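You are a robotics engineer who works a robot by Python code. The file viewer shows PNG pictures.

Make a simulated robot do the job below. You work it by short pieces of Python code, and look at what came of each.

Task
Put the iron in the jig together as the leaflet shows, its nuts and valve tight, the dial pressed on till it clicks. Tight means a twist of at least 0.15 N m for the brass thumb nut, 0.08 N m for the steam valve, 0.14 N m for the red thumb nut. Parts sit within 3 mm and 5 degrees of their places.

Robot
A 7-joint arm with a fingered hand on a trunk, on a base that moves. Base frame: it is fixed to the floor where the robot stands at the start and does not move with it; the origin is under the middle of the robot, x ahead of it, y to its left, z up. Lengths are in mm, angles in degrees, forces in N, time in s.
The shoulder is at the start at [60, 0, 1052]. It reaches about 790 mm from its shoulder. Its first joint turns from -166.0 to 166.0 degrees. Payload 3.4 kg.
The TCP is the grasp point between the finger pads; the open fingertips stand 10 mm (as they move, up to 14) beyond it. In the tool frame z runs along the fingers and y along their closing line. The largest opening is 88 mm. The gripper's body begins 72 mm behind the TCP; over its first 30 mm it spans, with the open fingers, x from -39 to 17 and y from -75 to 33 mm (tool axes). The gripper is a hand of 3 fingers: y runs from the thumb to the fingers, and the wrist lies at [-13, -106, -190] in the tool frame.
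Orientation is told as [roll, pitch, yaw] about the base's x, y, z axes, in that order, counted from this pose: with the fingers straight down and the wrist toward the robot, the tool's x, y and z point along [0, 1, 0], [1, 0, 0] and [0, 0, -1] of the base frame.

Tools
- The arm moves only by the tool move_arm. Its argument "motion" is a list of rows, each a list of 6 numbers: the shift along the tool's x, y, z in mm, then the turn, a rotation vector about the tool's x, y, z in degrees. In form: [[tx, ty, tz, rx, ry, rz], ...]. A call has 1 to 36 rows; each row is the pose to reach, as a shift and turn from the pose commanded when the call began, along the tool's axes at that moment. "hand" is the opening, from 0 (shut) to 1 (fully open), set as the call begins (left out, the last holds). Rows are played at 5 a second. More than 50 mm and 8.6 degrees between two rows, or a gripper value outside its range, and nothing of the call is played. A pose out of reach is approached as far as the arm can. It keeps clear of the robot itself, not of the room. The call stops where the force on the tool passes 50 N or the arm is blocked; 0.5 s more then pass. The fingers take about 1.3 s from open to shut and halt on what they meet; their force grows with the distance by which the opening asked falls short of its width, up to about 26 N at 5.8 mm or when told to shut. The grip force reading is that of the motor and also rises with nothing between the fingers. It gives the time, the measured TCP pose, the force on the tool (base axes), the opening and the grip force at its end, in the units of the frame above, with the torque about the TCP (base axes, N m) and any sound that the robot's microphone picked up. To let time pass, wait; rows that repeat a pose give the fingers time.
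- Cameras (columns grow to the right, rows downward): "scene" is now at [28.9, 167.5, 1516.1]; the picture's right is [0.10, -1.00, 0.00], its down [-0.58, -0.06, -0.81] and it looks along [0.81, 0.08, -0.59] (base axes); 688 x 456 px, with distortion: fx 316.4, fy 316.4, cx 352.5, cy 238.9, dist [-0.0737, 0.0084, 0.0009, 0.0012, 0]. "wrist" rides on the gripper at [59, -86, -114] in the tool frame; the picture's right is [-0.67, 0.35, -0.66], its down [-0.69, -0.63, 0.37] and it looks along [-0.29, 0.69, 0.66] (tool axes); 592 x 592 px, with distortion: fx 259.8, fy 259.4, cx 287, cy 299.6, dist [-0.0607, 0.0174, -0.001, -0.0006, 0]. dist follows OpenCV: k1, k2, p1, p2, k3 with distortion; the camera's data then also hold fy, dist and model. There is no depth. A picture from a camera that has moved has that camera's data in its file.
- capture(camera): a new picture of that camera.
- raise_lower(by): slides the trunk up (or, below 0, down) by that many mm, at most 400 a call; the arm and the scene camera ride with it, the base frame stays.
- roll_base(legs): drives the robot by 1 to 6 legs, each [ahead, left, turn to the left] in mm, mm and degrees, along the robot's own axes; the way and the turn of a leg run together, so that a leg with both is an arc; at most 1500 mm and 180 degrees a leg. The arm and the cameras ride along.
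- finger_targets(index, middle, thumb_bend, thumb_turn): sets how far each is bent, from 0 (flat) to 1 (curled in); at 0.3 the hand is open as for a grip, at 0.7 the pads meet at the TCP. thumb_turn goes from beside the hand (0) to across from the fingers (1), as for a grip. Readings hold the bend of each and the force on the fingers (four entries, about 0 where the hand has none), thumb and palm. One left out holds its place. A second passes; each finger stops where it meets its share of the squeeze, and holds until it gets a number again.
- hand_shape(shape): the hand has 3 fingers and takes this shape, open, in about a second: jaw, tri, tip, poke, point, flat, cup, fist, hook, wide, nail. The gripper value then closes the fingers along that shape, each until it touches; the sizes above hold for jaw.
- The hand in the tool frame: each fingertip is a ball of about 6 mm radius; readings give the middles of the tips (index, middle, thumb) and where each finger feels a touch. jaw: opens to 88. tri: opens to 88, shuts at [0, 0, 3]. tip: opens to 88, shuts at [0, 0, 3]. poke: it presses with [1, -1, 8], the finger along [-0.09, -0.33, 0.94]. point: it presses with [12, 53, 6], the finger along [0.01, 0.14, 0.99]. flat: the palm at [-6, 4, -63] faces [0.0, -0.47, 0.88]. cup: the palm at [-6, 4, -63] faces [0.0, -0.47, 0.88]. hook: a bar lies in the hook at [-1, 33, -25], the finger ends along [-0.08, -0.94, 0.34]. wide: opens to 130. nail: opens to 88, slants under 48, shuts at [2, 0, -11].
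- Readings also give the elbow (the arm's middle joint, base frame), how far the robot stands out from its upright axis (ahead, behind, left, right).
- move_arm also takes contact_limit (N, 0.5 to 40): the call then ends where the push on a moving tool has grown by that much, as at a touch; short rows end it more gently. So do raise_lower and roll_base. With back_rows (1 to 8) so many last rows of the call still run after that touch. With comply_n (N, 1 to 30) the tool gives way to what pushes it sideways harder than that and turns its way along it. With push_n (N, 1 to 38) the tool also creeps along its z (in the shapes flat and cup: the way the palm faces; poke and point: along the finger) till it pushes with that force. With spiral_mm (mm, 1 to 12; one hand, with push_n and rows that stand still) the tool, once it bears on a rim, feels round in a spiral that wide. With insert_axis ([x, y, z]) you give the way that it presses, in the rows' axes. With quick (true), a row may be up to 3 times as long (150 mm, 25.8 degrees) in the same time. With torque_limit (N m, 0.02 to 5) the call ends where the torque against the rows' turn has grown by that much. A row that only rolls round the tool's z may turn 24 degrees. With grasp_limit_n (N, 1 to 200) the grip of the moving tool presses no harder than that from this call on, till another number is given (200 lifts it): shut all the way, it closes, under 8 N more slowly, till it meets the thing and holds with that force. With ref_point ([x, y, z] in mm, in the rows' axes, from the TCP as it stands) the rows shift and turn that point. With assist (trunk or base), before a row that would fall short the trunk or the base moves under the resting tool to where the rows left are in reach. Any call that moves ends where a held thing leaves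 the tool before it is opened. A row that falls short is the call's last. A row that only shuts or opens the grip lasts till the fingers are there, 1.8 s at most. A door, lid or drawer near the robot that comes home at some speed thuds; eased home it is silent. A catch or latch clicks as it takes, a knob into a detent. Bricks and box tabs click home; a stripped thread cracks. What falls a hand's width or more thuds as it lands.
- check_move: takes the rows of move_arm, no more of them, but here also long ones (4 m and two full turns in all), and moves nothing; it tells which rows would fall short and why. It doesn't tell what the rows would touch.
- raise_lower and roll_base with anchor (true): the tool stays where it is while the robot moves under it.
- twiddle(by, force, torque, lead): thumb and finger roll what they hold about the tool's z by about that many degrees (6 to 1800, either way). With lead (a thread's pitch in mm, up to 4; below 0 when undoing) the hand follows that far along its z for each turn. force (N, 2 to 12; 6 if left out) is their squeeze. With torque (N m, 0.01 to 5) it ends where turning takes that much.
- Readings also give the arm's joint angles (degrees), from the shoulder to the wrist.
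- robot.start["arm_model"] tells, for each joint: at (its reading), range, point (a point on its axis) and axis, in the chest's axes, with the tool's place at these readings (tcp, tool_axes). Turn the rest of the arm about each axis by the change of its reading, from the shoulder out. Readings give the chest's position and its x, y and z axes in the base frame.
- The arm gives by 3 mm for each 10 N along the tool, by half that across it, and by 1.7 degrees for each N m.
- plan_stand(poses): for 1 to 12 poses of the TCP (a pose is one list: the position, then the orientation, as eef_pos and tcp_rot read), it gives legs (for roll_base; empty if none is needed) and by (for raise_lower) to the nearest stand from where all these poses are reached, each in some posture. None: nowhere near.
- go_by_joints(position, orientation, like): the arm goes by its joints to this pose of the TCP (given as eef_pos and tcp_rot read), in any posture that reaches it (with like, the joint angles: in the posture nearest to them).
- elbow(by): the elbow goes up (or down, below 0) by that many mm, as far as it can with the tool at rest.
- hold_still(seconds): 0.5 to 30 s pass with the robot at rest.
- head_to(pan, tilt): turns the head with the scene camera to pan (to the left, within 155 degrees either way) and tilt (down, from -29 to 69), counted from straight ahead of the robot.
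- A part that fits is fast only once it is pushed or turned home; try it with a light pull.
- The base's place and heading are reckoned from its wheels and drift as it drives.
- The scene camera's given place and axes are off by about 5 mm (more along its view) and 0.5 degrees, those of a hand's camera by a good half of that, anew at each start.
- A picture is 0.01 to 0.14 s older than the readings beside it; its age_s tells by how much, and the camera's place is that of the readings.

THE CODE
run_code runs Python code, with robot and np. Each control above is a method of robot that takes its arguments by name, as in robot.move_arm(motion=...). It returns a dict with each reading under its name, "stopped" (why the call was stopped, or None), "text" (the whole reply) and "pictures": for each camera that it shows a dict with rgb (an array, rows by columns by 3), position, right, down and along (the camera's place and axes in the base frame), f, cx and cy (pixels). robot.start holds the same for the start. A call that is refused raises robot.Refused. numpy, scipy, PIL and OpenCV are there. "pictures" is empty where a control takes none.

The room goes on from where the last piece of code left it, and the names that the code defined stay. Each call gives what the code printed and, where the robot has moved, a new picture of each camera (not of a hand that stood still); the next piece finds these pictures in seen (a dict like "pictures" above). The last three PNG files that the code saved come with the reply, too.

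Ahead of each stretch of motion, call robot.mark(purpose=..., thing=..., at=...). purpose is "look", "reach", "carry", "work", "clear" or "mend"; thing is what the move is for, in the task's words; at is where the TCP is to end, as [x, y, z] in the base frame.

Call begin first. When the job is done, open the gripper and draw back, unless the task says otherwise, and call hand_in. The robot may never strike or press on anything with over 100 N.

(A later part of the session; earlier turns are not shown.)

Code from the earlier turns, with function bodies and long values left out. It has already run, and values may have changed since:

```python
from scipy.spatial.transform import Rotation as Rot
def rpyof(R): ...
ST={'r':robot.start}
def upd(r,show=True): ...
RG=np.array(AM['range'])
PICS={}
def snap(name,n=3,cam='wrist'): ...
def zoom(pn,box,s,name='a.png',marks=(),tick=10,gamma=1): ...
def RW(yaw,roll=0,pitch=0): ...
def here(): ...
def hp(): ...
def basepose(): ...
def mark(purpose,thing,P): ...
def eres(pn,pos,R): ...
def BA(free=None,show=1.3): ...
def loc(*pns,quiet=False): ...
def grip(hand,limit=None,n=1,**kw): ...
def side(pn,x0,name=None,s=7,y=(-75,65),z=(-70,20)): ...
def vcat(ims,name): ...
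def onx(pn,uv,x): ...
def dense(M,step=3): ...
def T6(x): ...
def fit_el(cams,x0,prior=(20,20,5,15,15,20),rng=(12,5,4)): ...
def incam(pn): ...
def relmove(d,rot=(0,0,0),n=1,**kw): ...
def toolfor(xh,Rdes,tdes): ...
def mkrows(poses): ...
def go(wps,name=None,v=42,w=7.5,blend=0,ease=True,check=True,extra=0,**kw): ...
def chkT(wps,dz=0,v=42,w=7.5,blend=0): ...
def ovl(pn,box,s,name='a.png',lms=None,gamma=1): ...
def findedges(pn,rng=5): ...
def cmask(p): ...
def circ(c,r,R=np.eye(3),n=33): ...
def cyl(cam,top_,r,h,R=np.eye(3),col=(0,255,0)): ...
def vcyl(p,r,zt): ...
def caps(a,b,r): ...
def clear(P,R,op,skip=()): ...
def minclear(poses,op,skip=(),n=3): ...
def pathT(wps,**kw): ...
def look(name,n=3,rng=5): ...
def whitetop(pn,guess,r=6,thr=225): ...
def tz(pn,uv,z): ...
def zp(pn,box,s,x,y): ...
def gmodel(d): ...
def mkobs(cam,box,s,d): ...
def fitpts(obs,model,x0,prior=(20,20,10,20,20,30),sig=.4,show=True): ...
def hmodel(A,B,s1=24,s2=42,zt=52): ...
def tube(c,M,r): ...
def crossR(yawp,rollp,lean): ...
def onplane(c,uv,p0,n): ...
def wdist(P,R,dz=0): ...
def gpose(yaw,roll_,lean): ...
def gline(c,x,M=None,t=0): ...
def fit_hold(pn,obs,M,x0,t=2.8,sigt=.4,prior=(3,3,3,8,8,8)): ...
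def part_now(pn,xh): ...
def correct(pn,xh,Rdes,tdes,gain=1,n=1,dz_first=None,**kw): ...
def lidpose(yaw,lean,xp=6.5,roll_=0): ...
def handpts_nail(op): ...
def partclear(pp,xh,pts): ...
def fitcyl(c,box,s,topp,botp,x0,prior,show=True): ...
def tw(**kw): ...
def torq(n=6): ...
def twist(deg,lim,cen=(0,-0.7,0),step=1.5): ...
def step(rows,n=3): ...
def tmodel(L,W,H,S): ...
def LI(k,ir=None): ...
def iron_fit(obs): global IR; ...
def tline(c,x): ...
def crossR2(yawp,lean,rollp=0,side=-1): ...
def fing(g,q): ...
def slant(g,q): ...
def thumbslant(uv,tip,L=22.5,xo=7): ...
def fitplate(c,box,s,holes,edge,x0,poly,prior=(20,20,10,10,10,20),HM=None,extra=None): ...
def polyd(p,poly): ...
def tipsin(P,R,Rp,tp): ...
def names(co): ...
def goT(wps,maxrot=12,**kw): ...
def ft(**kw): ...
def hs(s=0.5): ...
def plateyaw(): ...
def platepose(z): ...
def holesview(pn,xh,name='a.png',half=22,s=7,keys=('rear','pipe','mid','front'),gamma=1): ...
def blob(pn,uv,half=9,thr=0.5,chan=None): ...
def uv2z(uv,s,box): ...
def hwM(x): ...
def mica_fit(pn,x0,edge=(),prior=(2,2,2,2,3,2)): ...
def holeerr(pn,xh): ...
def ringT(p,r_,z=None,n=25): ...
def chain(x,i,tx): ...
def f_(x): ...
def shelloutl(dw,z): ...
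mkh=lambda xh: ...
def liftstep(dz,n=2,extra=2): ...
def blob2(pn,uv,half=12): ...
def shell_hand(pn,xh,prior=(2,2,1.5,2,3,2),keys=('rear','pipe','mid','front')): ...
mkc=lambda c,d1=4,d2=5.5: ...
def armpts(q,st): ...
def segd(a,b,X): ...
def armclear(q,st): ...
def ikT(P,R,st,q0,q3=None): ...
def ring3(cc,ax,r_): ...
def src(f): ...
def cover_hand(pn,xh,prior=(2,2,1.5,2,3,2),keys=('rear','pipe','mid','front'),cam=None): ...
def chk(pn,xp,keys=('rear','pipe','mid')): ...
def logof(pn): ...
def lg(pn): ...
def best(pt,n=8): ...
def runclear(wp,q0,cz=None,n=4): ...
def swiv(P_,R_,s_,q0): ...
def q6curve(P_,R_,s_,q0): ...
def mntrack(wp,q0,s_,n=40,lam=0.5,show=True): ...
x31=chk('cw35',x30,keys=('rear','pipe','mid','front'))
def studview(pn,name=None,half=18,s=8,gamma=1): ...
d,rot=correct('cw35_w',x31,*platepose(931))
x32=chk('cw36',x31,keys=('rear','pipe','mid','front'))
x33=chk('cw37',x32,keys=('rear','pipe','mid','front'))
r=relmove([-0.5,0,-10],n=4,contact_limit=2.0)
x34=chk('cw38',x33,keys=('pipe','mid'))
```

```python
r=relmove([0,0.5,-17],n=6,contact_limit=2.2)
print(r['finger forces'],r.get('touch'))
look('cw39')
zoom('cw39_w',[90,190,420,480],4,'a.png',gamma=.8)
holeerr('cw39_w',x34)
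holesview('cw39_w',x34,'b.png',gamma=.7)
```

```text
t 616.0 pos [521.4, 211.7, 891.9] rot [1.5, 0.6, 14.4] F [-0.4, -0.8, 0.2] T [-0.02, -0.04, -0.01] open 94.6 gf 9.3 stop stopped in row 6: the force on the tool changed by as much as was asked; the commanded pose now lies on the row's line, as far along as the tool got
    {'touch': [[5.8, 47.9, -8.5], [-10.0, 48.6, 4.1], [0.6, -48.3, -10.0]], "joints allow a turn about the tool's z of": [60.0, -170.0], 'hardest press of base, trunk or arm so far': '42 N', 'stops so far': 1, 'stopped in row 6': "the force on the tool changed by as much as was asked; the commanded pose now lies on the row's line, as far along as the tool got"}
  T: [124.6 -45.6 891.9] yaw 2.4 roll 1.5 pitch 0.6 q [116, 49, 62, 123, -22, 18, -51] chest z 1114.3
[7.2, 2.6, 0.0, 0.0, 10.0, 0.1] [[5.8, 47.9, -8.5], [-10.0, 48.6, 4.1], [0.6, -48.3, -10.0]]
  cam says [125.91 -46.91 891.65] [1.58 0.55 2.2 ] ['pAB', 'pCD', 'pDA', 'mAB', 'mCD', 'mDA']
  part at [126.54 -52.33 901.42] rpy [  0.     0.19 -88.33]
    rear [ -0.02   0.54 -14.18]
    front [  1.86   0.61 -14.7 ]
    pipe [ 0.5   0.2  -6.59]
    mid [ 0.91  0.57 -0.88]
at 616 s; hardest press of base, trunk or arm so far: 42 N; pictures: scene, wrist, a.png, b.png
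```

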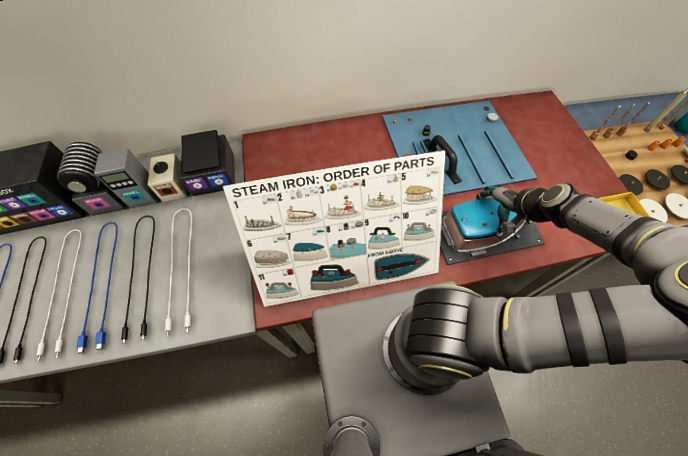

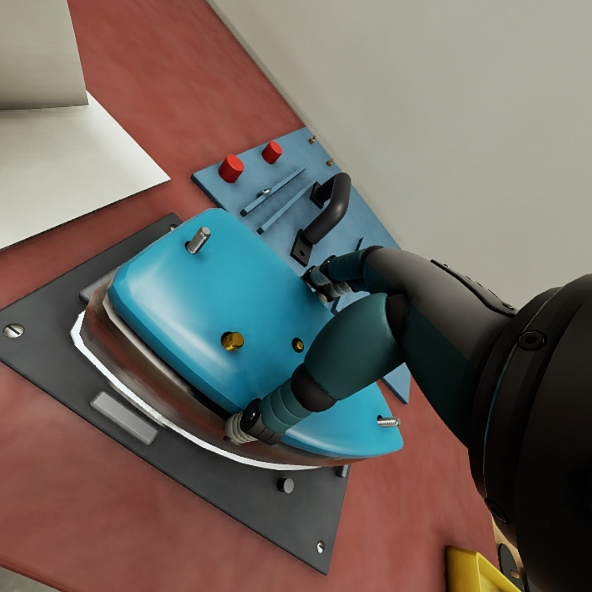

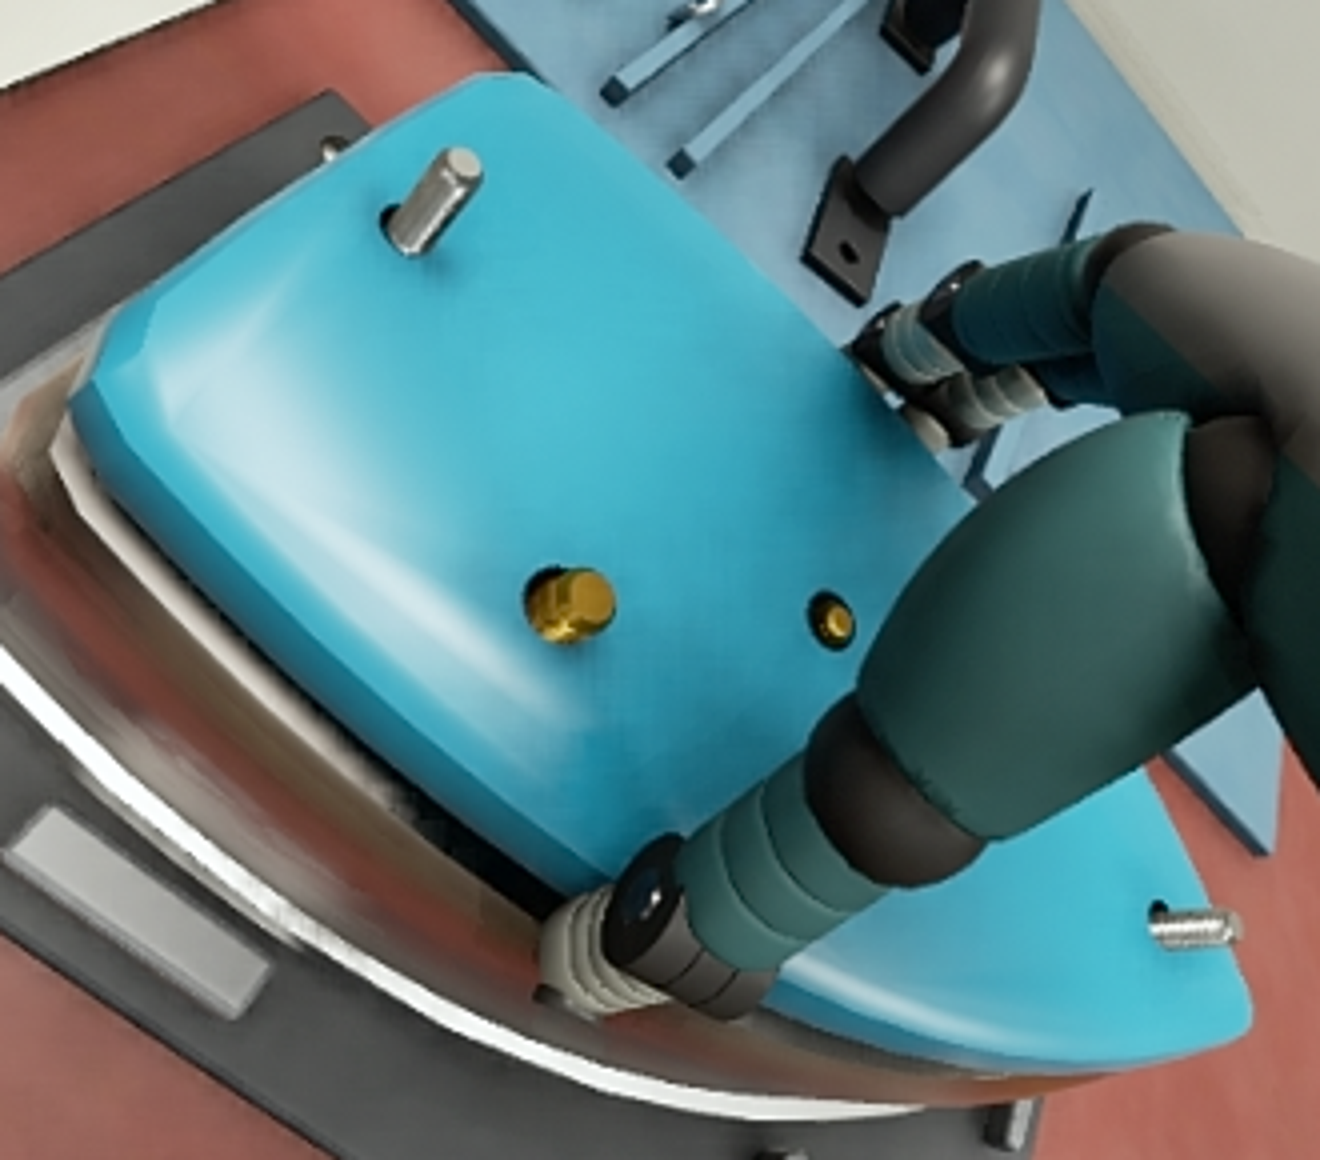

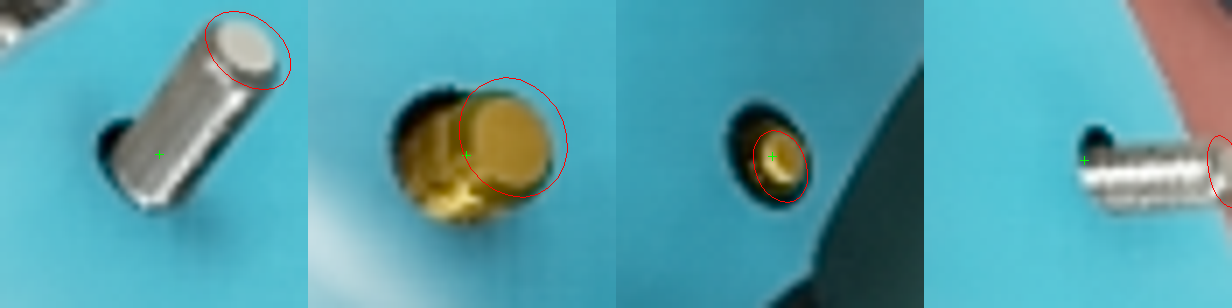

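```python
mark('clear','blue cover',np.array([124.6,-45.6,955.]))
P,R=here();dl=R.T@np.array([0,0,1.])
rows=[[0,0,0,0,0,0]]*2+[list(map(float,np.r_[dl*z,0,0,0])) for z in (6,22,44,58,63)]
r=upd(robot.move_arm(motion=rows,hand=0.87,grasp_limit_n=200));hp();print(r['text'][-300:])
look('cw40');snap('cw40',2,'scene')
Rd_,td_=platepose(896);Pi,Ri=incam('cw40_w');xg=np.r_[Ri.T@(td_-Pi),Rot.from_matrix(Ri.T@Rd_).as_euler('xyz',degrees=True)]
zoom('cw40_w',[70,220,370,520],4,'a.png',mkh(xg),gamma=.8)
studview('cw40_w','b.png',half=14,s=13)
```

```text
t 618.9 pos [520.0, 209.9, 953.0] rot [1.5, 0.7, 14.4] F [-0.1, -0.3, 0.3] T [0.02, -0.01, -0.04] open 112.7 gf 0.0 stop None
    {"joints allow a turn about the tool's z of": [40.0, -170.0], 'hardest press of base, trunk or arm so far': '42 N', 'stops so far': 1}
  T: [122.9 -47.1 953. ] yaw 2.4 roll 1.5 pitch 0.7 q [125, 42, 74, 123, -17, 27, -50] chest z 1114.4
, y, heading: [146.4, 409.5, 11.5]
stands out: [402.0, 277.0, 269.0, 343.0]
chest position: [144.6, 404.2, 1114.4]
chest axes: [[0.9791, 0.2032, 0.0008], [-0.2032, 0.9791, 0.0001], [-0.0008, -0.0003, 1.0]]
head pan, tilt: [-11.9, 62.1]
hardest press of base, trunk or arm so far: 42 N
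stops so far: 1
  cam says [124.26 -46.57 954.19] [1.58 0.71 2.27] ['pAB', 'pCD', 'pDA', 'mAB', 'mCD', 'mDA']
at 619 s; hardest press of base, trunk or arm so far: 42 N; pictures: scene, wrist, a.png, b.png
```

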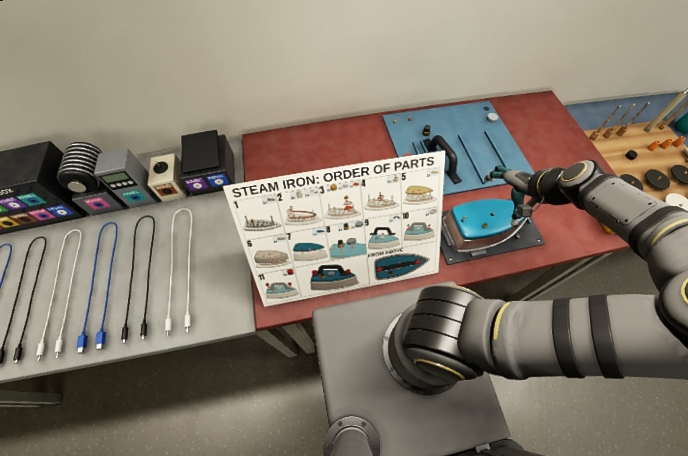

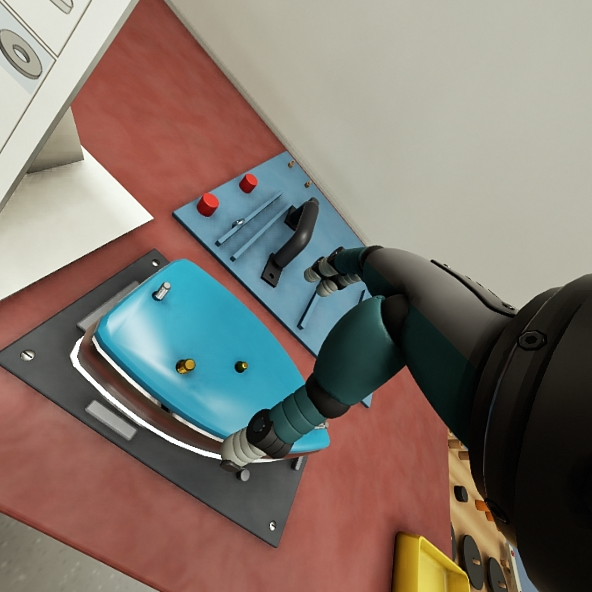

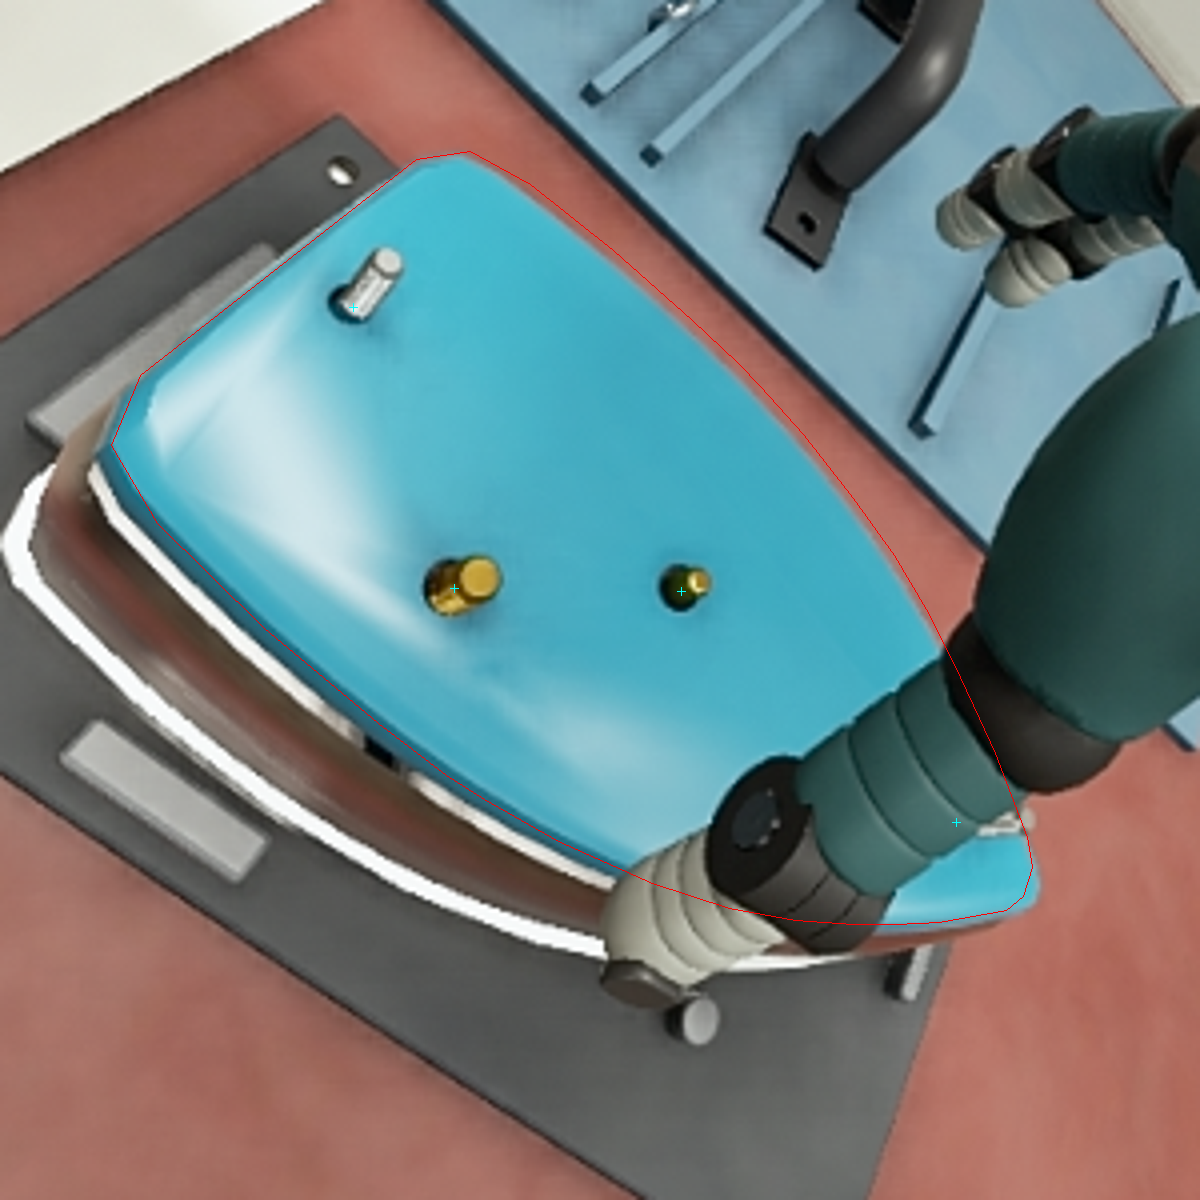

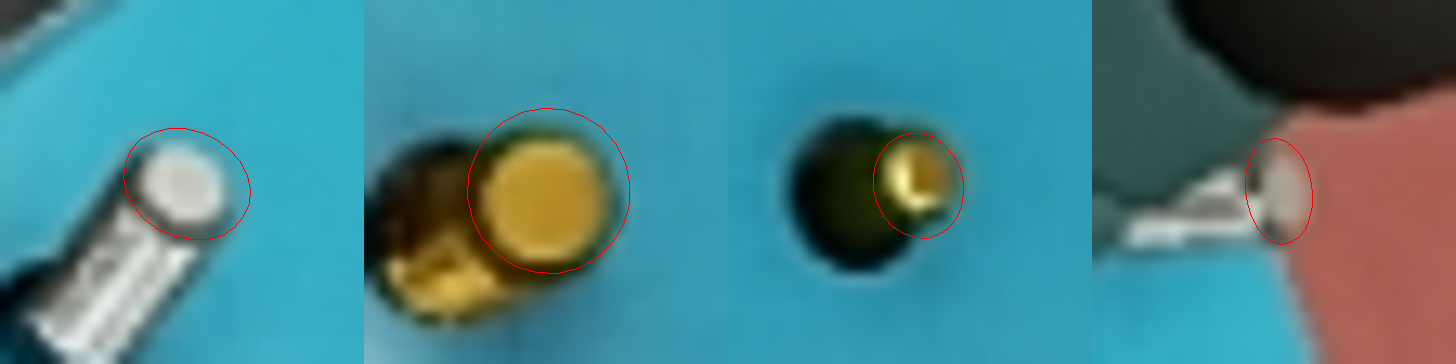

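```python
def jac(qq,s_):
    p,rr,_=armpts(qq,s_);J=np.zeros((6,7))
    for j in range(7):
        d=qq.copy();d[j]+=.01;p2,r2,_=armpts(d,s_);J[:,j]=np.r_[p2-p,Rot.from_matrix(r2@rr.T).as_rotvec()*200]/.01
    return p,rr,J
def linkclear(qq,s_):
    p=armpts(qq,s_)[2];c_=armclear(qq,s_);m_=min(c_.values())
    # links over the table
    X=np.concatenate([np.linspace(p[i],p[i+1],8) for i in (1,2,3,4)]);d=np.hypot(np.maximum(-7-X[:,0],0),np.maximum(X[:,2]-822,0))-60
    return m_,round(float(d.min()))
def sim(seq,q0,s0,n=24,show=True):
    """seq: (P,R,stand) ; None keeps"""
    qq=np.array(q0,float);s0=np.array(s0,float);P0,R0_,_=armpts(qq,s0)
    for it_ in seq:
        P_,R_,s1=(list(it_)+[None])[:3];P_=P0 if P_ is None else np.array(P_,float);R_=R0_ if R_ is None else R_;s1=s0 if s1 is None else np.array(s1,float)
        mn=(999,999);q6=999;em=0;lim=999
        for i,t in enumerate(np.linspace(0,1,n+1)[1:]):
            a=P0+(P_-P0)*t;b=Rot.from_rotvec(Rot.from_matrix(R_@R0_.T).as_rotvec()*t).as_matrix()@R0_;s=s0+(s1-s0)*t
            for k in range(3):
                p,rr,J=jac(qq,s);e=np.r_[a-p,Rot.from_matrix(b@rr.T).as_rotvec()*200];qq=qq+J.T@np.linalg.solve(J@J.T+2.5e-3*np.eye(6),e)
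            em=max(em,np.linalg.norm(armpts(qq,s)[0]-a));q6=min(q6,abs(qq[5]));lim=min(lim,(qq-RG[:,0]).min(),(RG[:,1]-qq).min())
            if i%3==2: mn=np.minimum(mn,linkclear(qq,s))
        P0,R0_,s0=P_,R_,s1
        if show: print(P_.round(),rpyof(R_).round(),s1.round(),'q',qq.round().astype(int),'elbow',armpts(qq,s0)[2][3].round(),'leaflet,table',mn,'q6min',round(q6),'lim',round(lim),'err',round(em,1))
    return qq
def stnow(): b=basepose();return np.r_[b,ST['r']['chest position'][2]]
q_=np.array(ST['r']['joint angles']);s0=stnow()
for order in (0,1):
    print(order)
    seq=[(None,None,[s0[0],s0[1],s0[2],880]),(None,None,[-158,-105,0,880])] if order==0 else [(None,None,[-200,-105,0,s0[3]]),(None,None,[-200,-105,0,880])]
    seq+=[([330,-30,950],RW(0,0,0)),([479,-15,900],RW(0,0,0)),([479,-15,850],None),([479,-15,940],None),([98,-19,950],RW(0,0,0)),([98,-19,915],None),([500,-250,900],RW(-15,0,0)),([500,-250,834],None)]
    sim(seq,q_,s0)
```

```text
0
[125. -43. 953.] [2. 1. 2.] [-201.  226.   -0.  880.] q [143  31 107  99  -5  64 -42] elbow [-223.  124. 1108.] leaflet,table [126  86] q6min 28 lim 20 err 0.0
[125. -43. 953.] [2. 1. 2.] [-158. -105.    0.  880.] q [173  50 185 133  -1  61  10] elbow [-275. -126. 1072.] leaflet,table [117  47] q6min 60 lim -38 err 0.0
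[330. -30. 950.] [0. 0. 0.] [-158. -105.    0.  880.] q [177   4 188 101  -8  47  14] elbow [ -83. -100. 1142.] leaflet,table [50 47] q6min 47 lim -41 err 0.0
[479. -15. 900.] [0. 0. 0.] [-158. -105.    0.  880.] q [175 -31 188  64 -13  49  15] elbow [  66.  -88. 1085.] leaflet,table [78 47] q6min 45 lim -41 err 0.0
[479. -15. 850.] [0. 0. 0.] [-158. -105.    0.  880.] q [175 -32 187  72 -14  40  18] elbow [  69.  -87. 1082.] leaflet,table [123  47] q6min 40 lim -41 err 0.0
[479. -15. 940.] [0. 0. 0.] [-158. -105.    0.  880.] q [175 -32 188  55 -13  56  14] elbow [  70.  -87. 1082.] leaflet,table [123  47] q6min 41 lim -41 err 0.0
[ 98. -19. 950.] [0. 0. 0.] [-158. -105.    0.  880.] q [169  55 192 135  -3  65  21] elbow [-290. -136. 1056.] leaflet,table [34 47] q6min 46 lim -45 err 0.0
[ 98. -19. 915.] [0. 0. 0.] [-158. -105.    0.  880.] q [169  58 193 143  -2  59  22] elbow [-296. -138. 1048.] leaflet,table [102  47] q6min 59 lim -46 err 0.0
[ 500. -250.  900.] [  0.   0. -15.] [-158. -105.    0.  880.] q [188 -42 166  48  12  54  -4] elbow [  99. -142. 1051.] leaflet,table [90 46] q6min 38 lim -43 err 0.0
[ 500. -250.  834.] [  0.   0. -15.] [-158. -105.    0.  880.] q [187 -42 167  61  12  42  -6] elbow [  98. -139. 1052.] leaflet,table [183  46] q6min 42 lim -24 err 0.0
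1
[125. -43. 953.] [2. 1. 2.] [-200. -105.    0. 1114.] q [186  19 200 161  14   1  -1] elbow [-190.  -88. 1372.] leaflet,table [126 261] q6min 1 lim -53 err 0.0
[125. -43. 953.] [2. 1. 2.] [-200. -105.    0.  880.] q [188  42 192 129  10  56  -1] elbow [-286.  -79. 1097.] leaflet,table [126  85] q6min 4 lim -52 err 0.0
[330. -30. 950.] [0. 0. 0.] [-200. -105.    0.  880.] q [194  -5 206  91 -12  48  16] elbow [ -82. -105. 1137.] leaflet,table [50 85] q6min 47 lim -59 err 0.0
[479. -15. 900.] [0. 0. 0.] [-200. -105.    0.  880.] q [180 -47 202  41 -26  58  17] elbow [  73.  -94. 1035.] leaflet,table [78 73] q6min 48 lim -59 err 0.0
[479. -15. 850.] [0. 0. 0.] [-200. -105.    0.  880.] q [182 -45 201  53 -27  48  20] elbow [  69. -100. 1040.] leaflet,table [131  73] q6min 48 lim -55 err 0.0
[479. -15. 940.] [0. 0. 0.] [-200. -105.    0.  880.] q [175 -57 202  15 -27  73  11] elbow [ 94. -71. 996.] leaflet,table [112  60] q6min 49 lim -55 err 0.1
[ 98. -19. 950.] [0. 0. 0.] [-200. -105.    0.  880.] q [186  49 198 132   8  59   8] elbow [-311.  -77. 1077.] leaflet,table [34 83] q6min 46 lim -61 err 1.5
[ 98. -19. 915.] [0. 0. 0.] [-200. -105.    0.  880.] q [185  50 199 139   9  53   9] elbow [-315.  -78. 1073.] leaflet,table [102  85] q6min 53 lim -52 err 0.0
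[ 500. -250.  900.] [  0.   0. -15.] [-200. -105.    0.  880.] q [194 -68 189   2 -10  73   2] elbow [ 108. -161.  947.] leaflet,table [90 39] q6min 39 lim -51 err 15.5
[ 500. -250.  834.] [  0.   0. -15.] [-200. -105.    0.  880.] q [197 -58 190  32 -11  53   4] elbow [  91. -168.  990.] leaflet,table [190  20] q6min 52 lim -43 err 34.9
at 619 s; hardest press of base, trunk or arm so far: 42 N; pictures: none, as the robot has not moved
```

```python
def jpath(qa,qb,s_,n=10):
    out=[]
    for t in np.linspace(0,1,n+1):
        qq=qa+(qb-qa)*t;p,rr,_=armpts(qq,s_);out.append((p.round().tolist(),rpyof(rr).round().tolist(),linkclear(qq,s_)[0],minclear([(p,rr)],110,n=1)))
    return out
for Pm,ym in (([290,-40,1010],0),([290,-40,1010],-25),([330,-20,1030],-25)):
    qb,e=ikT(np.array(Pm,float),RW(ym,0,0),s0,np.array([40,20,0,100,-10,15,0.]),q3=0);print(Pm,ym,qb.round(),e)
    for o_ in jpath(q_,qb,s0,6): print('   ',o_)
    sim([(None,None,[s0[0],s0[1],s0[2],880]),(None,None,[-158,-105,0,880]),([479,-15,900],RW(0,0,0)),([479,-15,850],None),([479,-15,940],None),([250,-40,950],None),([98,-19,950],RW(0,0,0)),([98,-19,915],None),([500,-250,900],RW(-15,0,0)),([500,-250,834],None)],qb,s0)
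```

```text
[290, -40, 1010] 0 [ 40.  26.   0.  96.  42.  36. -70.] 0.0007494839862322891
    ([125.0, -43.0, 953.0], [2.0, 1.0, 2.0], 126, [('pipe', 58.0)])
    ([139.0, -34.0, 930.0], [7.0, 5.0, 2.0], 106, [('pipe', 32.9)])
    ([154.0, -32.0, 918.0], [9.0, 8.0, 2.0], 91, [('pipe', 19.3)])
    ([176.0, -35.0, 918.0], [9.0, 10.0, 1.0], 81, [('pipe', 26.1)])
    ([206.0, -41.0, 933.0], [6.0, 9.0, -0.0], 74, [('shaft', 42.1)])
    ([244.0, -45.0, 963.0], [3.0, 6.0, -1.0], 66, [('handle', 63.0)])
    ([290.0, -40.0, 1010.0], [-0.0, 0.0, -0.0], 66, [('handle', 111.8)])
[ 290.  -40. 1010.] [-0.  0. -0.] [-201.  226.   -0.  880.] q [ 36  22  -6  58  27  73 -43] elbow [ -40.  146. 1110.] leaflet,table [66 86] q6min 37 lim 42 err 0.0
[ 290.  -40. 1010.] [-0.  0. -0.] [-158. -105.    0.  880.] q [ 14 -13  20  98   0  58   7] elbow [-121.  -87. 1141.] leaflet,table [66 47] q6min 57 lim 44 err 0.0
[479. -15. 900.] [0. 0. 0.] [-158. -105.    0.  880.] q [  4  33  22  64 -24  50  21] elbow [  70. -105. 1082.] leaflet,table [65 47] q6min 49 lim 50 err 0.0
[479. -15. 850.] [0. 0. 0.] [-158. -105.    0.  880.] q [  4  33  20  72 -26  41  24] elbow [  73. -106. 1080.] leaflet,table [134  47] q6min 41 lim 63 err 0.0
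[479. -15. 940.] [0. 0. 0.] [-158. -105.    0.  880.] q [  3  34  23  55 -23  58  18] elbow [  74. -102. 1079.] leaflet,table [134  47] q6min 42 lim 53 err 0.0
[250. -40. 950.] [0. 0. 0.] [-158. -105.    0.  880.] q [ 12 -24  19 117   4  48   5] elbow [-167.  -79. 1132.] leaflet,table [52 47] q6min 46 lim 30 err 0.0
[ 98. -19. 950.] [0. 0. 0.] [-158. -105.    0.  880.] q [  4 -59  17 135   9  65   9] elbow [-301.  -82. 1044.] leaflet,table [56 47] q6min 49 lim 12 err 0.0
[ 98. -19. 915.] [0. 0. 0.] [-158. -105.    0.  880.] q [  3 -61  18 143  10  60   9] elbow [-308.  -84. 1035.] leaflet,table [102  47] q6min 60 lim 4 err 0.0
[ 500. -250.  900.] [  0.   0. -15.] [-158. -105.    0.  880.] q [17 42  6 48 -5 54  2] elbow [  93. -162. 1052.] leaflet,table [90 47] q6min 38 lim 5 err 0.0
[ 500. -250.  834.] [  0.   0. -15.] [-158. -105.    0.  880.] q [18 41  5 61 -5 41  3] elbow [  92. -163. 1053.] leaflet,table [198  47] q6min 41 lim 47 err 0.0
[290, -40, 1010] -25 [ 35.  21.   0. 103.  18.  20. -25.] 0.0005490713247555385
    ([125.0, -43.0, 953.0], [2.0, 1.0, 2.0], 126, [('pipe', 58.0)])
    ([141.0, -33.0, 927.0], [6.0, 6.0, -2.0], 96, [('pipe', 28.6)])
    ([158.0, -31.0, 913.0], [7.0, 10.0, -6.0], 72, [('pipe', 14.1)])
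    ([179.0, -35.0, 913.0], [5.0, 12.0, -11.0], 56, [('pipe', 23.4)])
    ([209.0, -42.0, 929.0], [2.0, 11.0, -16.0], 46, [('shaft', 48.8)])
    ([247.0, -45.0, 961.0], [0.0, 7.0, -21.0], 39, [('handle', 65.5)])
    ([290.0, -40.0, 1010.0], [-0.0, 0.0, -25.0], 55, [('handle', 115.8)])
[ 290.  -40. 1010.] [ -0.   0. -25.] [-201.  226.   -0.  880.] q [ 31  15  -5  67   9  62 -12] elbow [ -57.  171. 1123.] leaflet,table [55 86] q6min 22 lim 45 err 0.0
[ 290.  -40. 1010.] [ -0.   0. -25.] [-158. -105.    0.  880.] q [  8 -10  24  94 -21  67  45] elbow [-107.  -90. 1142.] leaflet,table [55 47] q6min 58 lim 48 err 0.0
[479. -15. 900.] [0. 0. 0.] [-158. -105.    0.  880.] q [  6  33  26  64 -27  50  22] elbow [  72. -110. 1081.] leaflet,table [62 47] q6min 50 lim 50 err 0.0
[479. -15. 850.] [0. 0. 0.] [-158. -105.    0.  880.] q [  6  34  24  72 -29  42  25] elbow [  74. -111. 1079.] leaflet,table [137  47] q6min 42 lim 63 err 0.0
[479. -15. 940.] [0. 0. 0.] [-158. -105.    0.  880.] q [  5  34  27  55 -26  58  19] elbow [  75. -106. 1078.] leaflet,table [137  47] q6min 43 lim 53 err 0.0
[250. -40. 950.] [0. 0. 0.] [-158. -105.    0.  880.] q [ 16 -24  21 117   7  48   3] elbow [-168.  -72. 1131.] leaflet,table [52 47] q6min 46 lim 30 err 0.0
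[ 98. -19. 950.] [0. 0. 0.] [-158. -105.    0.  880.] q [  7 -59  18 135  12  66   6] elbow [-302.  -70. 1041.] leaflet,table [56 47] q6min 49 lim 12 err 0.0
[ 98. -19. 915.] [0. 0. 0.] [-158. -105.    0.  880.] q [  6 -62  19 143  13  61   7] elbow [-309.  -72. 1032.] leaflet,table [102  47] q6min 61 lim 4 err 0.0
[ 500. -250.  900.] [  0.   0. -15.] [-158. -105.    0.  880.] q [19 42 10 48 -9 54  4] elbow [  92. -166. 1052.] leaflet,table [90 47] q6min 38 lim 5 err 0.0
[ 500. -250.  834.] [  0.   0. -15.] [-158. -105.    0.  880.] q [20 41  9 61 -9 42  5] elbow [  91. -168. 1053.] leaflet,table [198  47] q6min 42 lim 47 err 0.0
[330, -20, 1030] -25 [ 29.  24.   0.  95.   7.  25. -10.] 0.00022114922887872076
    ([125.0, -43.0, 953.0], [2.0, 1.0, 2.0], 126, [('pipe', 58.0)])
    ([146.0, -37.0, 930.0], [6.0, 6.0, -2.0], 96, [('pipe', 30.4)])
    ([168.0, -36.0, 918.0], [7.0, 11.0, -7.0], 71, [('pipe', 21.1)])
    ([196.0, -40.0, 920.0], [5.0, 13.0, -12.0], 55, [('shaft', 36.9)])
    ([234.0, -42.0, 939.0], [2.0, 12.0, -17.0], 45, [('handle', 45.9)])
    ([280.0, -37.0, 976.0], [-0.0, 7.0, -22.0], 49, [('handle', 73.6)])
    ([330.0, -20.0, 1030.0], [-0.0, -0.0, -25.0], 86, [('handle', 133.3)])
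[ 330.  -20. 1030.] [ -0.  -0. -25.] [-201.  226.   -0.  880.] q [28 23 -2 52  4 68 -5] elbow [ -23.  159. 1106.] leaflet,table [83 86] q6min 26 lim 47 err 0.0
[ 330.  -20. 1030.] [ -0.  -0. -25.] [-158. -105.    0.  880.] q [ -4   2  17  79 -27  73  48] elbow [ -54.  -93. 1139.] leaflet,table [86 48] q6min 63 lim 42 err 0.0
[479. -15. 900.] [0. 0. 0.] [-158. -105.    0.  880.] q [  2  32  19  64 -22  50  19] elbow [  69. -101. 1083.] leaflet,table [91 47] q6min 50 lim 44 err 0.0
[479. -15. 850.] [0. 0. 0.] [-158. -105.    0.  880.] q [  2  33  17  72 -23  41  22] elbow [  72. -102. 1081.] leaflet,table [132  47] q6min 41 lim 63 err 0.0
[479. -15. 940.] [0. 0. 0.] [-158. -105.    0.  880.] q [  2  33  20  55 -21  57  17] elbow [  73.  -99. 1080.] leaflet,table [132  47] q6min 42 lim 53 err 0.0
[250. -40. 950.] [0. 0. 0.] [-158. -105.    0.  880.] q [  9 -23  16 117   2  48   7] elbow [-167.  -85. 1133.] leaflet,table [52 47] q6min 46 lim 30 err 0.0
[ 98. -19. 950.] [0. 0. 0.] [-158. -105.    0.  880.] q [  1 -58  16 135   7  65  11] elbow [-300.  -91. 1046.] leaflet,table [56 47] q6min 49 lim 12 err 0.0
[ 98. -19. 915.] [0. 0. 0.] [-158. -105.    0.  880.] q [  1 -60  17 143   8  60  12] elbow [-307.  -93. 1038.] leaflet,table [102  47] q6min 60 lim 4 err 0.0
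[ 500. -250.  900.] [  0.   0. -15.] [-158. -105.    0.  880.] q [16 41  2 48 -2 54  1] elbow [  94. -158. 1053.] leaflet,table [90 47] q6min 38 lim 5 err 0.0
[ 500. -250.  834.] [  0.   0. -15.] [-158. -105.    0.  880.] q [16 41  2 61 -2 41  1] elbow [  93. -158. 1053.] leaflet,table [197  47] q6min 41 lim 47 err 0.0
at 619 s; hardest press of base, trunk or arm so far: 42 N; pictures: none, as the robot has not moved
```

```python
for Pm in ([330,-40,975],[400,-30,975],[440,-20,950]):
    print(Pm)
    sim([([250,-55,965],RW(1,0,0)),(Pm,RW(0,0,0)),(None,None,[s0[0],s0[1],s0[2],900]),(None,None,[-158,-105,0,900]),([479,-15,900],RW(0,0,0)),([479,-15,850],None),([479,-15,940],None),([250,-40,950],None),(None,None,[-158,-105,0,860]),([98,-19,950],RW(0,0,0)),([98,-19,915],None)],q_,s0)
```

```text
[330, -40, 975]
[250. -55. 965.] [0. 0. 1.] [-201.  226.   -0. 1114.] q [ 92  44  59 103 -19  26 -36] elbow [-118.   32. 1291.] leaflet,table [ 73 262] q6min 25 lim 24 err 0.0
[330. -40. 975.] [0. 0. 0.] [-201.  226.   -0. 1114.] q [ 72  47  50  88 -21  29 -26] elbow [ -54.   37. 1277.] leaflet,table [ 64 262] q6min 26 lim 45 err 0.0
[330. -40. 975.] [0. 0. 0.] [-201.  226.   -0.  900.] q [ 69  37  58  60 -16  63 -24] elbow [ -53.   76. 1098.] leaflet,table [72 95] q6min 30 lim 52 err 0.0
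[330. -40. 975.] [0. 0. 0.] [-158. -105.    0.  900.] q [ 77 -22  70 101  28  51 -12] elbow [ -85.  -14. 1146.] leaflet,table [72 59] q6min 49 lim 46 err 0.0
[479. -15. 900.] [0. 0. 0.] [-158. -105.    0.  900.] q [136 -44 119  68  45  51 -13] elbow [  63.    6. 1076.] leaflet,table [48 59] q6min 48 lim 28 err 0.0
[479. -15. 850.] [0. 0. 0.] [-158. -105.    0.  900.] q [135 -46 122  75  48  44 -16] elbow [  65.   13. 1070.] leaflet,table [41 59] q6min 44 lim 25 err 0.0
[479. -15. 940.] [0. 0. 0.] [-158. -105.    0.  900.] q [139 -44 118  60  44  58 -10] elbow [  66.   -2. 1078.] leaflet,table [43 59] q6min 44 lim 25 err 0.0
[250. -40. 950.] [0. 0. 0.] [-158. -105.    0.  900.] q [ 51 -35  44 121  35  51 -18] elbow [-162.   11. 1127.] leaflet,table [52 59] q6min 45 lim 26 err 0.0
[250. -40. 950.] [0. 0. 0.] [-158. -105.    0.  860.] q [ 52 -35  42 113  33  58 -17] elbow [-158.   10. 1088.] leaflet,table [55 38] q6min 51 lim 26 err 0.0
[ 98. -19. 950.] [0. 0. 0.] [-158. -105.    0.  860.] q [ 35 -67  23 131  33  77 -16] elbow [-275.   37.  992.] leaflet,table [56 38] q6min 59 lim 16 err 0.0
[ 98. -19. 915.] [0. 0. 0.] [-158. -105.    0.  860.] q [ 34 -70  25 138  35  73 -17] elbow [-285.   37.  977.] leaflet,table [102  38] q6min 73 lim 9 err 0.0
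[400, -30, 975]
[250. -55. 965.] [0. 0. 1.] [-201.  226.   -0. 1114.] q [ 92  44  59 103 -19  26 -36] elbow [-118.   32. 1291.] leaflet,table [ 73 262] q6min 25 lim 24 err 0.0
[400. -30. 975.] [0. 0. 0.] [-201.  226.   -0. 1114.] q [ 56  56  45  68 -24  35 -22] elbow [   5.   46. 1242.] leaflet,table [ 65 262] q6min 26 lim 45 err 0.0
[400. -30. 975.] [0. 0. 0.] [-201.  226.   -0.  900.] q [ 39  56  47  18 -24  77 -24] elbow [  51.   98. 1028.] leaflet,table [27 87] q6min 36 lim 16 err 0.0
[400. -30. 975.] [0. 0. 0.] [-158. -105.    0.  900.] q [ 34  17  53  82 -27  53  24] elbow [  -4. -135. 1144.] leaflet,table [82 60] q6min 52 lim 31 err 0.5
[479. -15. 900.] [0. 0. 0.] [-158. -105.    0.  900.] q [ 17  37  44  68 -43  51  30] elbow [  80. -136. 1092.] leaflet,table [126  60] q6min 51 lim 62 err 0.0
[479. -15. 850.] [0. 0. 0.] [-158. -105.    0.  900.] q [ 17  39  41  75 -46  43  35] elbow [  85. -138. 1087.] leaflet,table [151  60] q6min 43 lim 65 err 0.0
[479. -15. 940.] [0. 0. 0.] [-158. -105.    0.  900.] q [ 16  38  45  60 -41  57  27] elbow [  81. -131. 1092.] leaflet,table [151  60] q6min 43 lim 58 err 0.0
[250. -40. 950.] [0. 0. 0.] [-158. -105.    0.  900.] q [ 35 -29  35 121  21  47  -8] elbow [-168.  -32. 1142.] leaflet,table [52 59] q6min 42 lim 26 err 0.0
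[250. -40. 950.] [0. 0. 0.] [-158. -105.    0.  860.] q [ 36 -28  34 113  19  54  -7] elbow [-166.  -32. 1103.] leaflet,table [55 38] q6min 47 lim 26 err 0.0
[ 98. -19. 950.] [0. 0. 0.] [-158. -105.    0.  860.] q [ 23 -62  21 131  23  72  -7] elbow [-291.  -11. 1010.] leaflet,table [56 38] q6min 54 lim 16 err 0.0
[ 98. -19. 915.] [0. 0. 0.] [-158. -105.    0.  860.] q [ 21 -65  22 138  25  67  -7] elbow [-301.  -11.  997.] leaflet,table [102  38] q6min 67 lim 9 err 0.0
[440, -20, 950]
[250. -55. 965.] [0. 0. 1.] [-201.  226.   -0. 1114.] q [ 92  44  59 103 -19  26 -36] elbow [-118.   32. 1291.] leaflet,table [ 73 262] q6min 25 lim 24 err 0.0
[440. -20. 950.] [0. 0. 0.] [-201.  226.   -0. 1114.] q [ 47  64  42  54 -26  38 -21] elbow [  42.   59. 1204.] leaflet,table [ 65 258] q6min 26 lim 45 err 0.0
[440. -20. 950.] [0. 0. 0.] [-201.  226.   -0.  900.] q [ 31  63  45   8 -27  78 -24] elbow [ 79. 118. 997.] leaflet,table [-12  73] q6min 39 lim 6 err 16.9
[440. -20. 950.] [0. 0. 0.] [-158. -105.    0.  900.] q [ 22  26  45  74 -34  53  26] elbow [  39. -134. 1123.] leaflet,table [34 60] q6min 52 lim -14 err 24.7
[479. -15. 900.] [0. 0. 0.] [-158. -105.    0.  900.] q [ 16  37  41  68 -40  50  29] elbow [  78. -131. 1094.] leaflet,table [146  60] q6min 50 lim 62 err 0.0
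[479. -15. 850.] [0. 0. 0.] [-158. -105.    0.  900.] q [ 15  38  38  75 -43  42  33] elbow [  83. -133. 1089.] leaflet,table [149  60] q6min 42 lim 66 err 0.0
[479. -15. 940.] [0. 0. 0.] [-158. -105.    0.  900.] q [ 14  37  42  60 -39  57  26] elbow [  79. -127. 1094.] leaflet,table [149  60] q6min 43 lim 58 err 0.0
[250. -40. 950.] [0. 0. 0.] [-158. -105.    0.  900.] q [ 32 -28  33 121  18  46  -5] elbow [-168.  -40. 1144.] leaflet,table [52 60] q6min 42 lim 26 err 0.0
[250. -40. 950.] [0. 0. 0.] [-158. -105.    0.  860.] q [ 33 -27  32 113  17  53  -5] elbow [-166.  -40. 1105.] leaflet,table [55 38] q6min 46 lim 26 err 0.0
[ 98. -19. 950.] [0. 0. 0.] [-158. -105.    0.  860.] q [ 20 -61  20 131  21  71  -4] elbow [-293.  -21. 1013.] leaflet,table [56 38] q6min 54 lim 16 err 0.0
[ 98. -19. 915.] [0. 0. 0.] [-158. -105.    0.  860.] q [ 19 -65  22 138  23  67  -4] elbow [-303.  -22. 1001.] leaflet,table [102  38] q6min 67 lim 9 err 0.0
at 619 s; hardest press of base, trunk or arm so far: 42 N; pictures: none, as the robot has not moved
```

```python
mark('reach','steam valve',np.array([479.,-15.3,852.]))
wp=[(np.array([230,-58,968.]),RW(1,0,0)),(np.array([325,-45,978.]),RW(0,0,0))]
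r=goT(wp,v=40,blend=20,hand=0.75)
q_=np.array(r['joint angles']);s0=stnow();Pq,Rq,pts=armpts(q_,s0)
qb,e=ikT(Pq,Rq,s0,q_,q3=25);qb,e=ikT(Pq,Rq,s0,qb,q3=0);dz=armpts(qb,s0)[2][3,2]-pts[3,2];print(qb.round(),dz,linkclear(qb,s0))
sim([(None,None,[s0[0],s0[1],s0[2],870]),(None,None,[-175,-105,0,870])],qb,s0)
```

```text
t 620.8 pos [720.5, 254.4, 979.5] rot [0.2, 0.0, 12.1] F [0.6, -0.7, 0.4] T [0.01, 0.01, -0.01] open 96.1 gf 0.0 stop None
    {"joints allow a turn about the tool's z of": [130.0, -60.0], 'hardest press of base, trunk or arm so far': '42 N', 'stops so far': 1}
  T: [328.2 -45.2 979.5] yaw 0.1 roll 0.2 pitch 0.0 q [72, 47, 50, 87, -20, 30, -28] chest z 1114.4
[ 37.  36.   0.  87.  41.  34. -68.] 29.01117361542174 (75, 262)
[329. -44. 978.] [ 0.  0. -0.] [-201.  226.   -0.  870.] q [ 33  30  -9  49  28  72 -41] elbow [  -8.  132. 1077.] leaflet,table [75 81] q6min 35 lim 43 err 0.0
[329. -44. 978.] [ 0.  0. -0.] [-175. -105.    0.  870.] q [ 0 -1  8 90 -6 54 10] elbow [ -84. -101. 1131.] leaflet,table [75 58] q6min 54 lim 45 err 0.0
at 621 s; hardest press of base, trunk or arm so far: 42 N; pictures: scene, wrist
```

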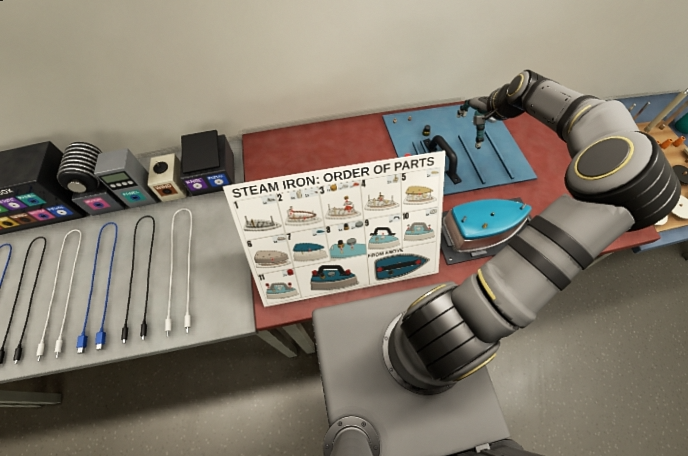

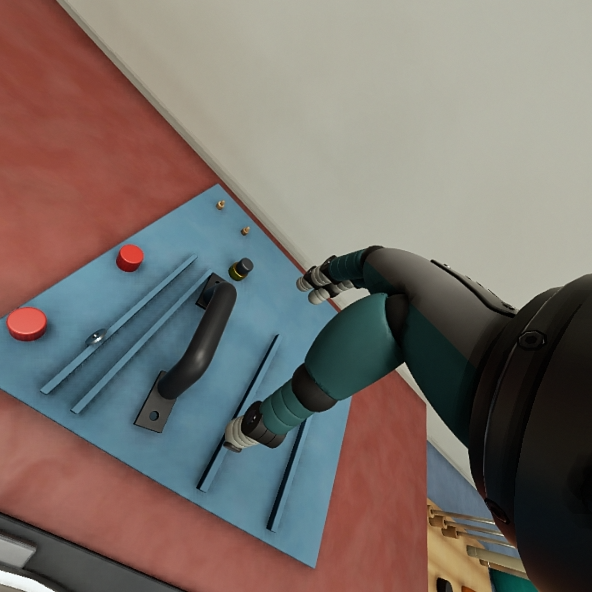

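```python
look('va0');snap('va0',2,'scene')
r=upd(robot.elbow(by=28));hp()
q_=np.array(r['joint angles']);s0=stnow()
qe=sim([(None,None,[s0[0],s0[1],s0[2],872]),(None,None,[-175,-105,0,872])],q_,s0)
assert abs(qe[2])<45
r=upd(robot.raise_lower(by=872-s0[3],anchor=True));hp();print(linkclear(np.array(r['joint angles']),stnow()))
```

```text
cam says [327.57 -45.49 978.91] [ 0.13 -0.03  0.  ] ['pBC', 'mAB', 'mBC', 'mCD', 'mDA']
t 622.1 pos [720.3, 254.3, 979.5] rot [0.2, -0.1, 12.1] F [-0.5, -0.3, 0.3] T [0.0, -0.01, -0.02] open 96.1 gf 0.0 stop None
    {'hardest press of base, trunk or arm so far': '42 N', 'stops so far': 1}
  T: [328.  -45.3 979.5] yaw 0.1 roll 0.2 pitch -0.1 q [56, 38, 26, 87, 16, 29, -52] chest z 1114.1
[329. -44. 979.] [ 0. -0. -0.] [-201.  226.   -0.  872.] q [ 49  31  22  50   9  69 -34] elbow [ -26.  110. 1079.] leaflet,table [75 83] q6min 31 lim 46 err 0.0
[329. -44. 979.] [ 0. -0. -0.] [-175. -105.    0.  872.] q [31 -1 38 91 -5 53 10] elbow [ -85.  -98. 1133.] leaflet,table [75 58] q6min 53 lim 48 err 0.0
t 626.2 pos [719.1, 252.8, 979.6] rot [0.2, -0.1, 11.6] F [-0.4, 0.2, 0.0] T [0.02, 0.0, -0.01] open 96.1 gf 0.0 stop None
    {'hardest press of base, trunk or arm so far': '42 N', 'stops so far': 1}
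  T: [326.5 -46.5 979.6] yaw -0.4 roll 0.2 pitch -0.1 q [48, 31, 20, 50, 10, 69, -34] chest z 872.9
(75, 83)
at 626 s; hardest press of base, trunk or arm so far: 42 N; pictures: scene, wrist
```

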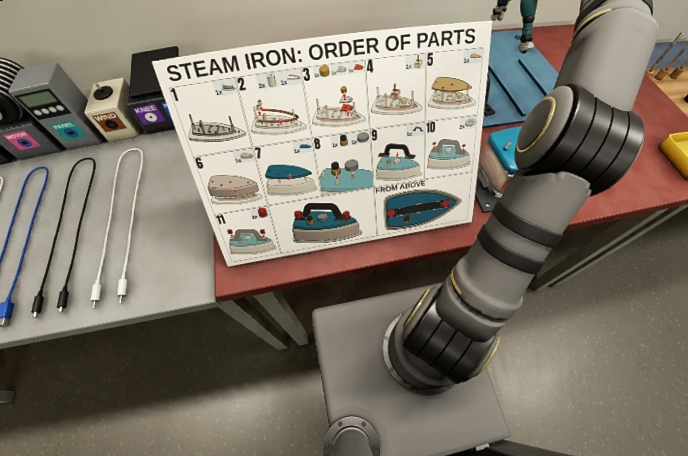

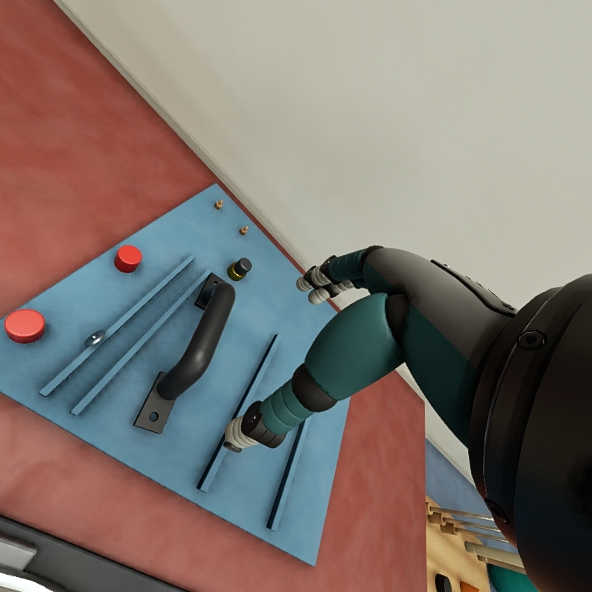

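```python
snap('lf9',6,'scene')
zoom('lf9_s',[310,120,490,240],8,'a.png')
zoom('lf9_s',[205,185,385,270],8,'b.png')
print([k for k in PICS if k.startswith('lf') or k.startswith('leaf')])
```

```text
['leaf_w', 'lf9_s']
at 626 s; hardest press of base, trunk or arm so far: 42 N; pictures: a.png, b.png
```

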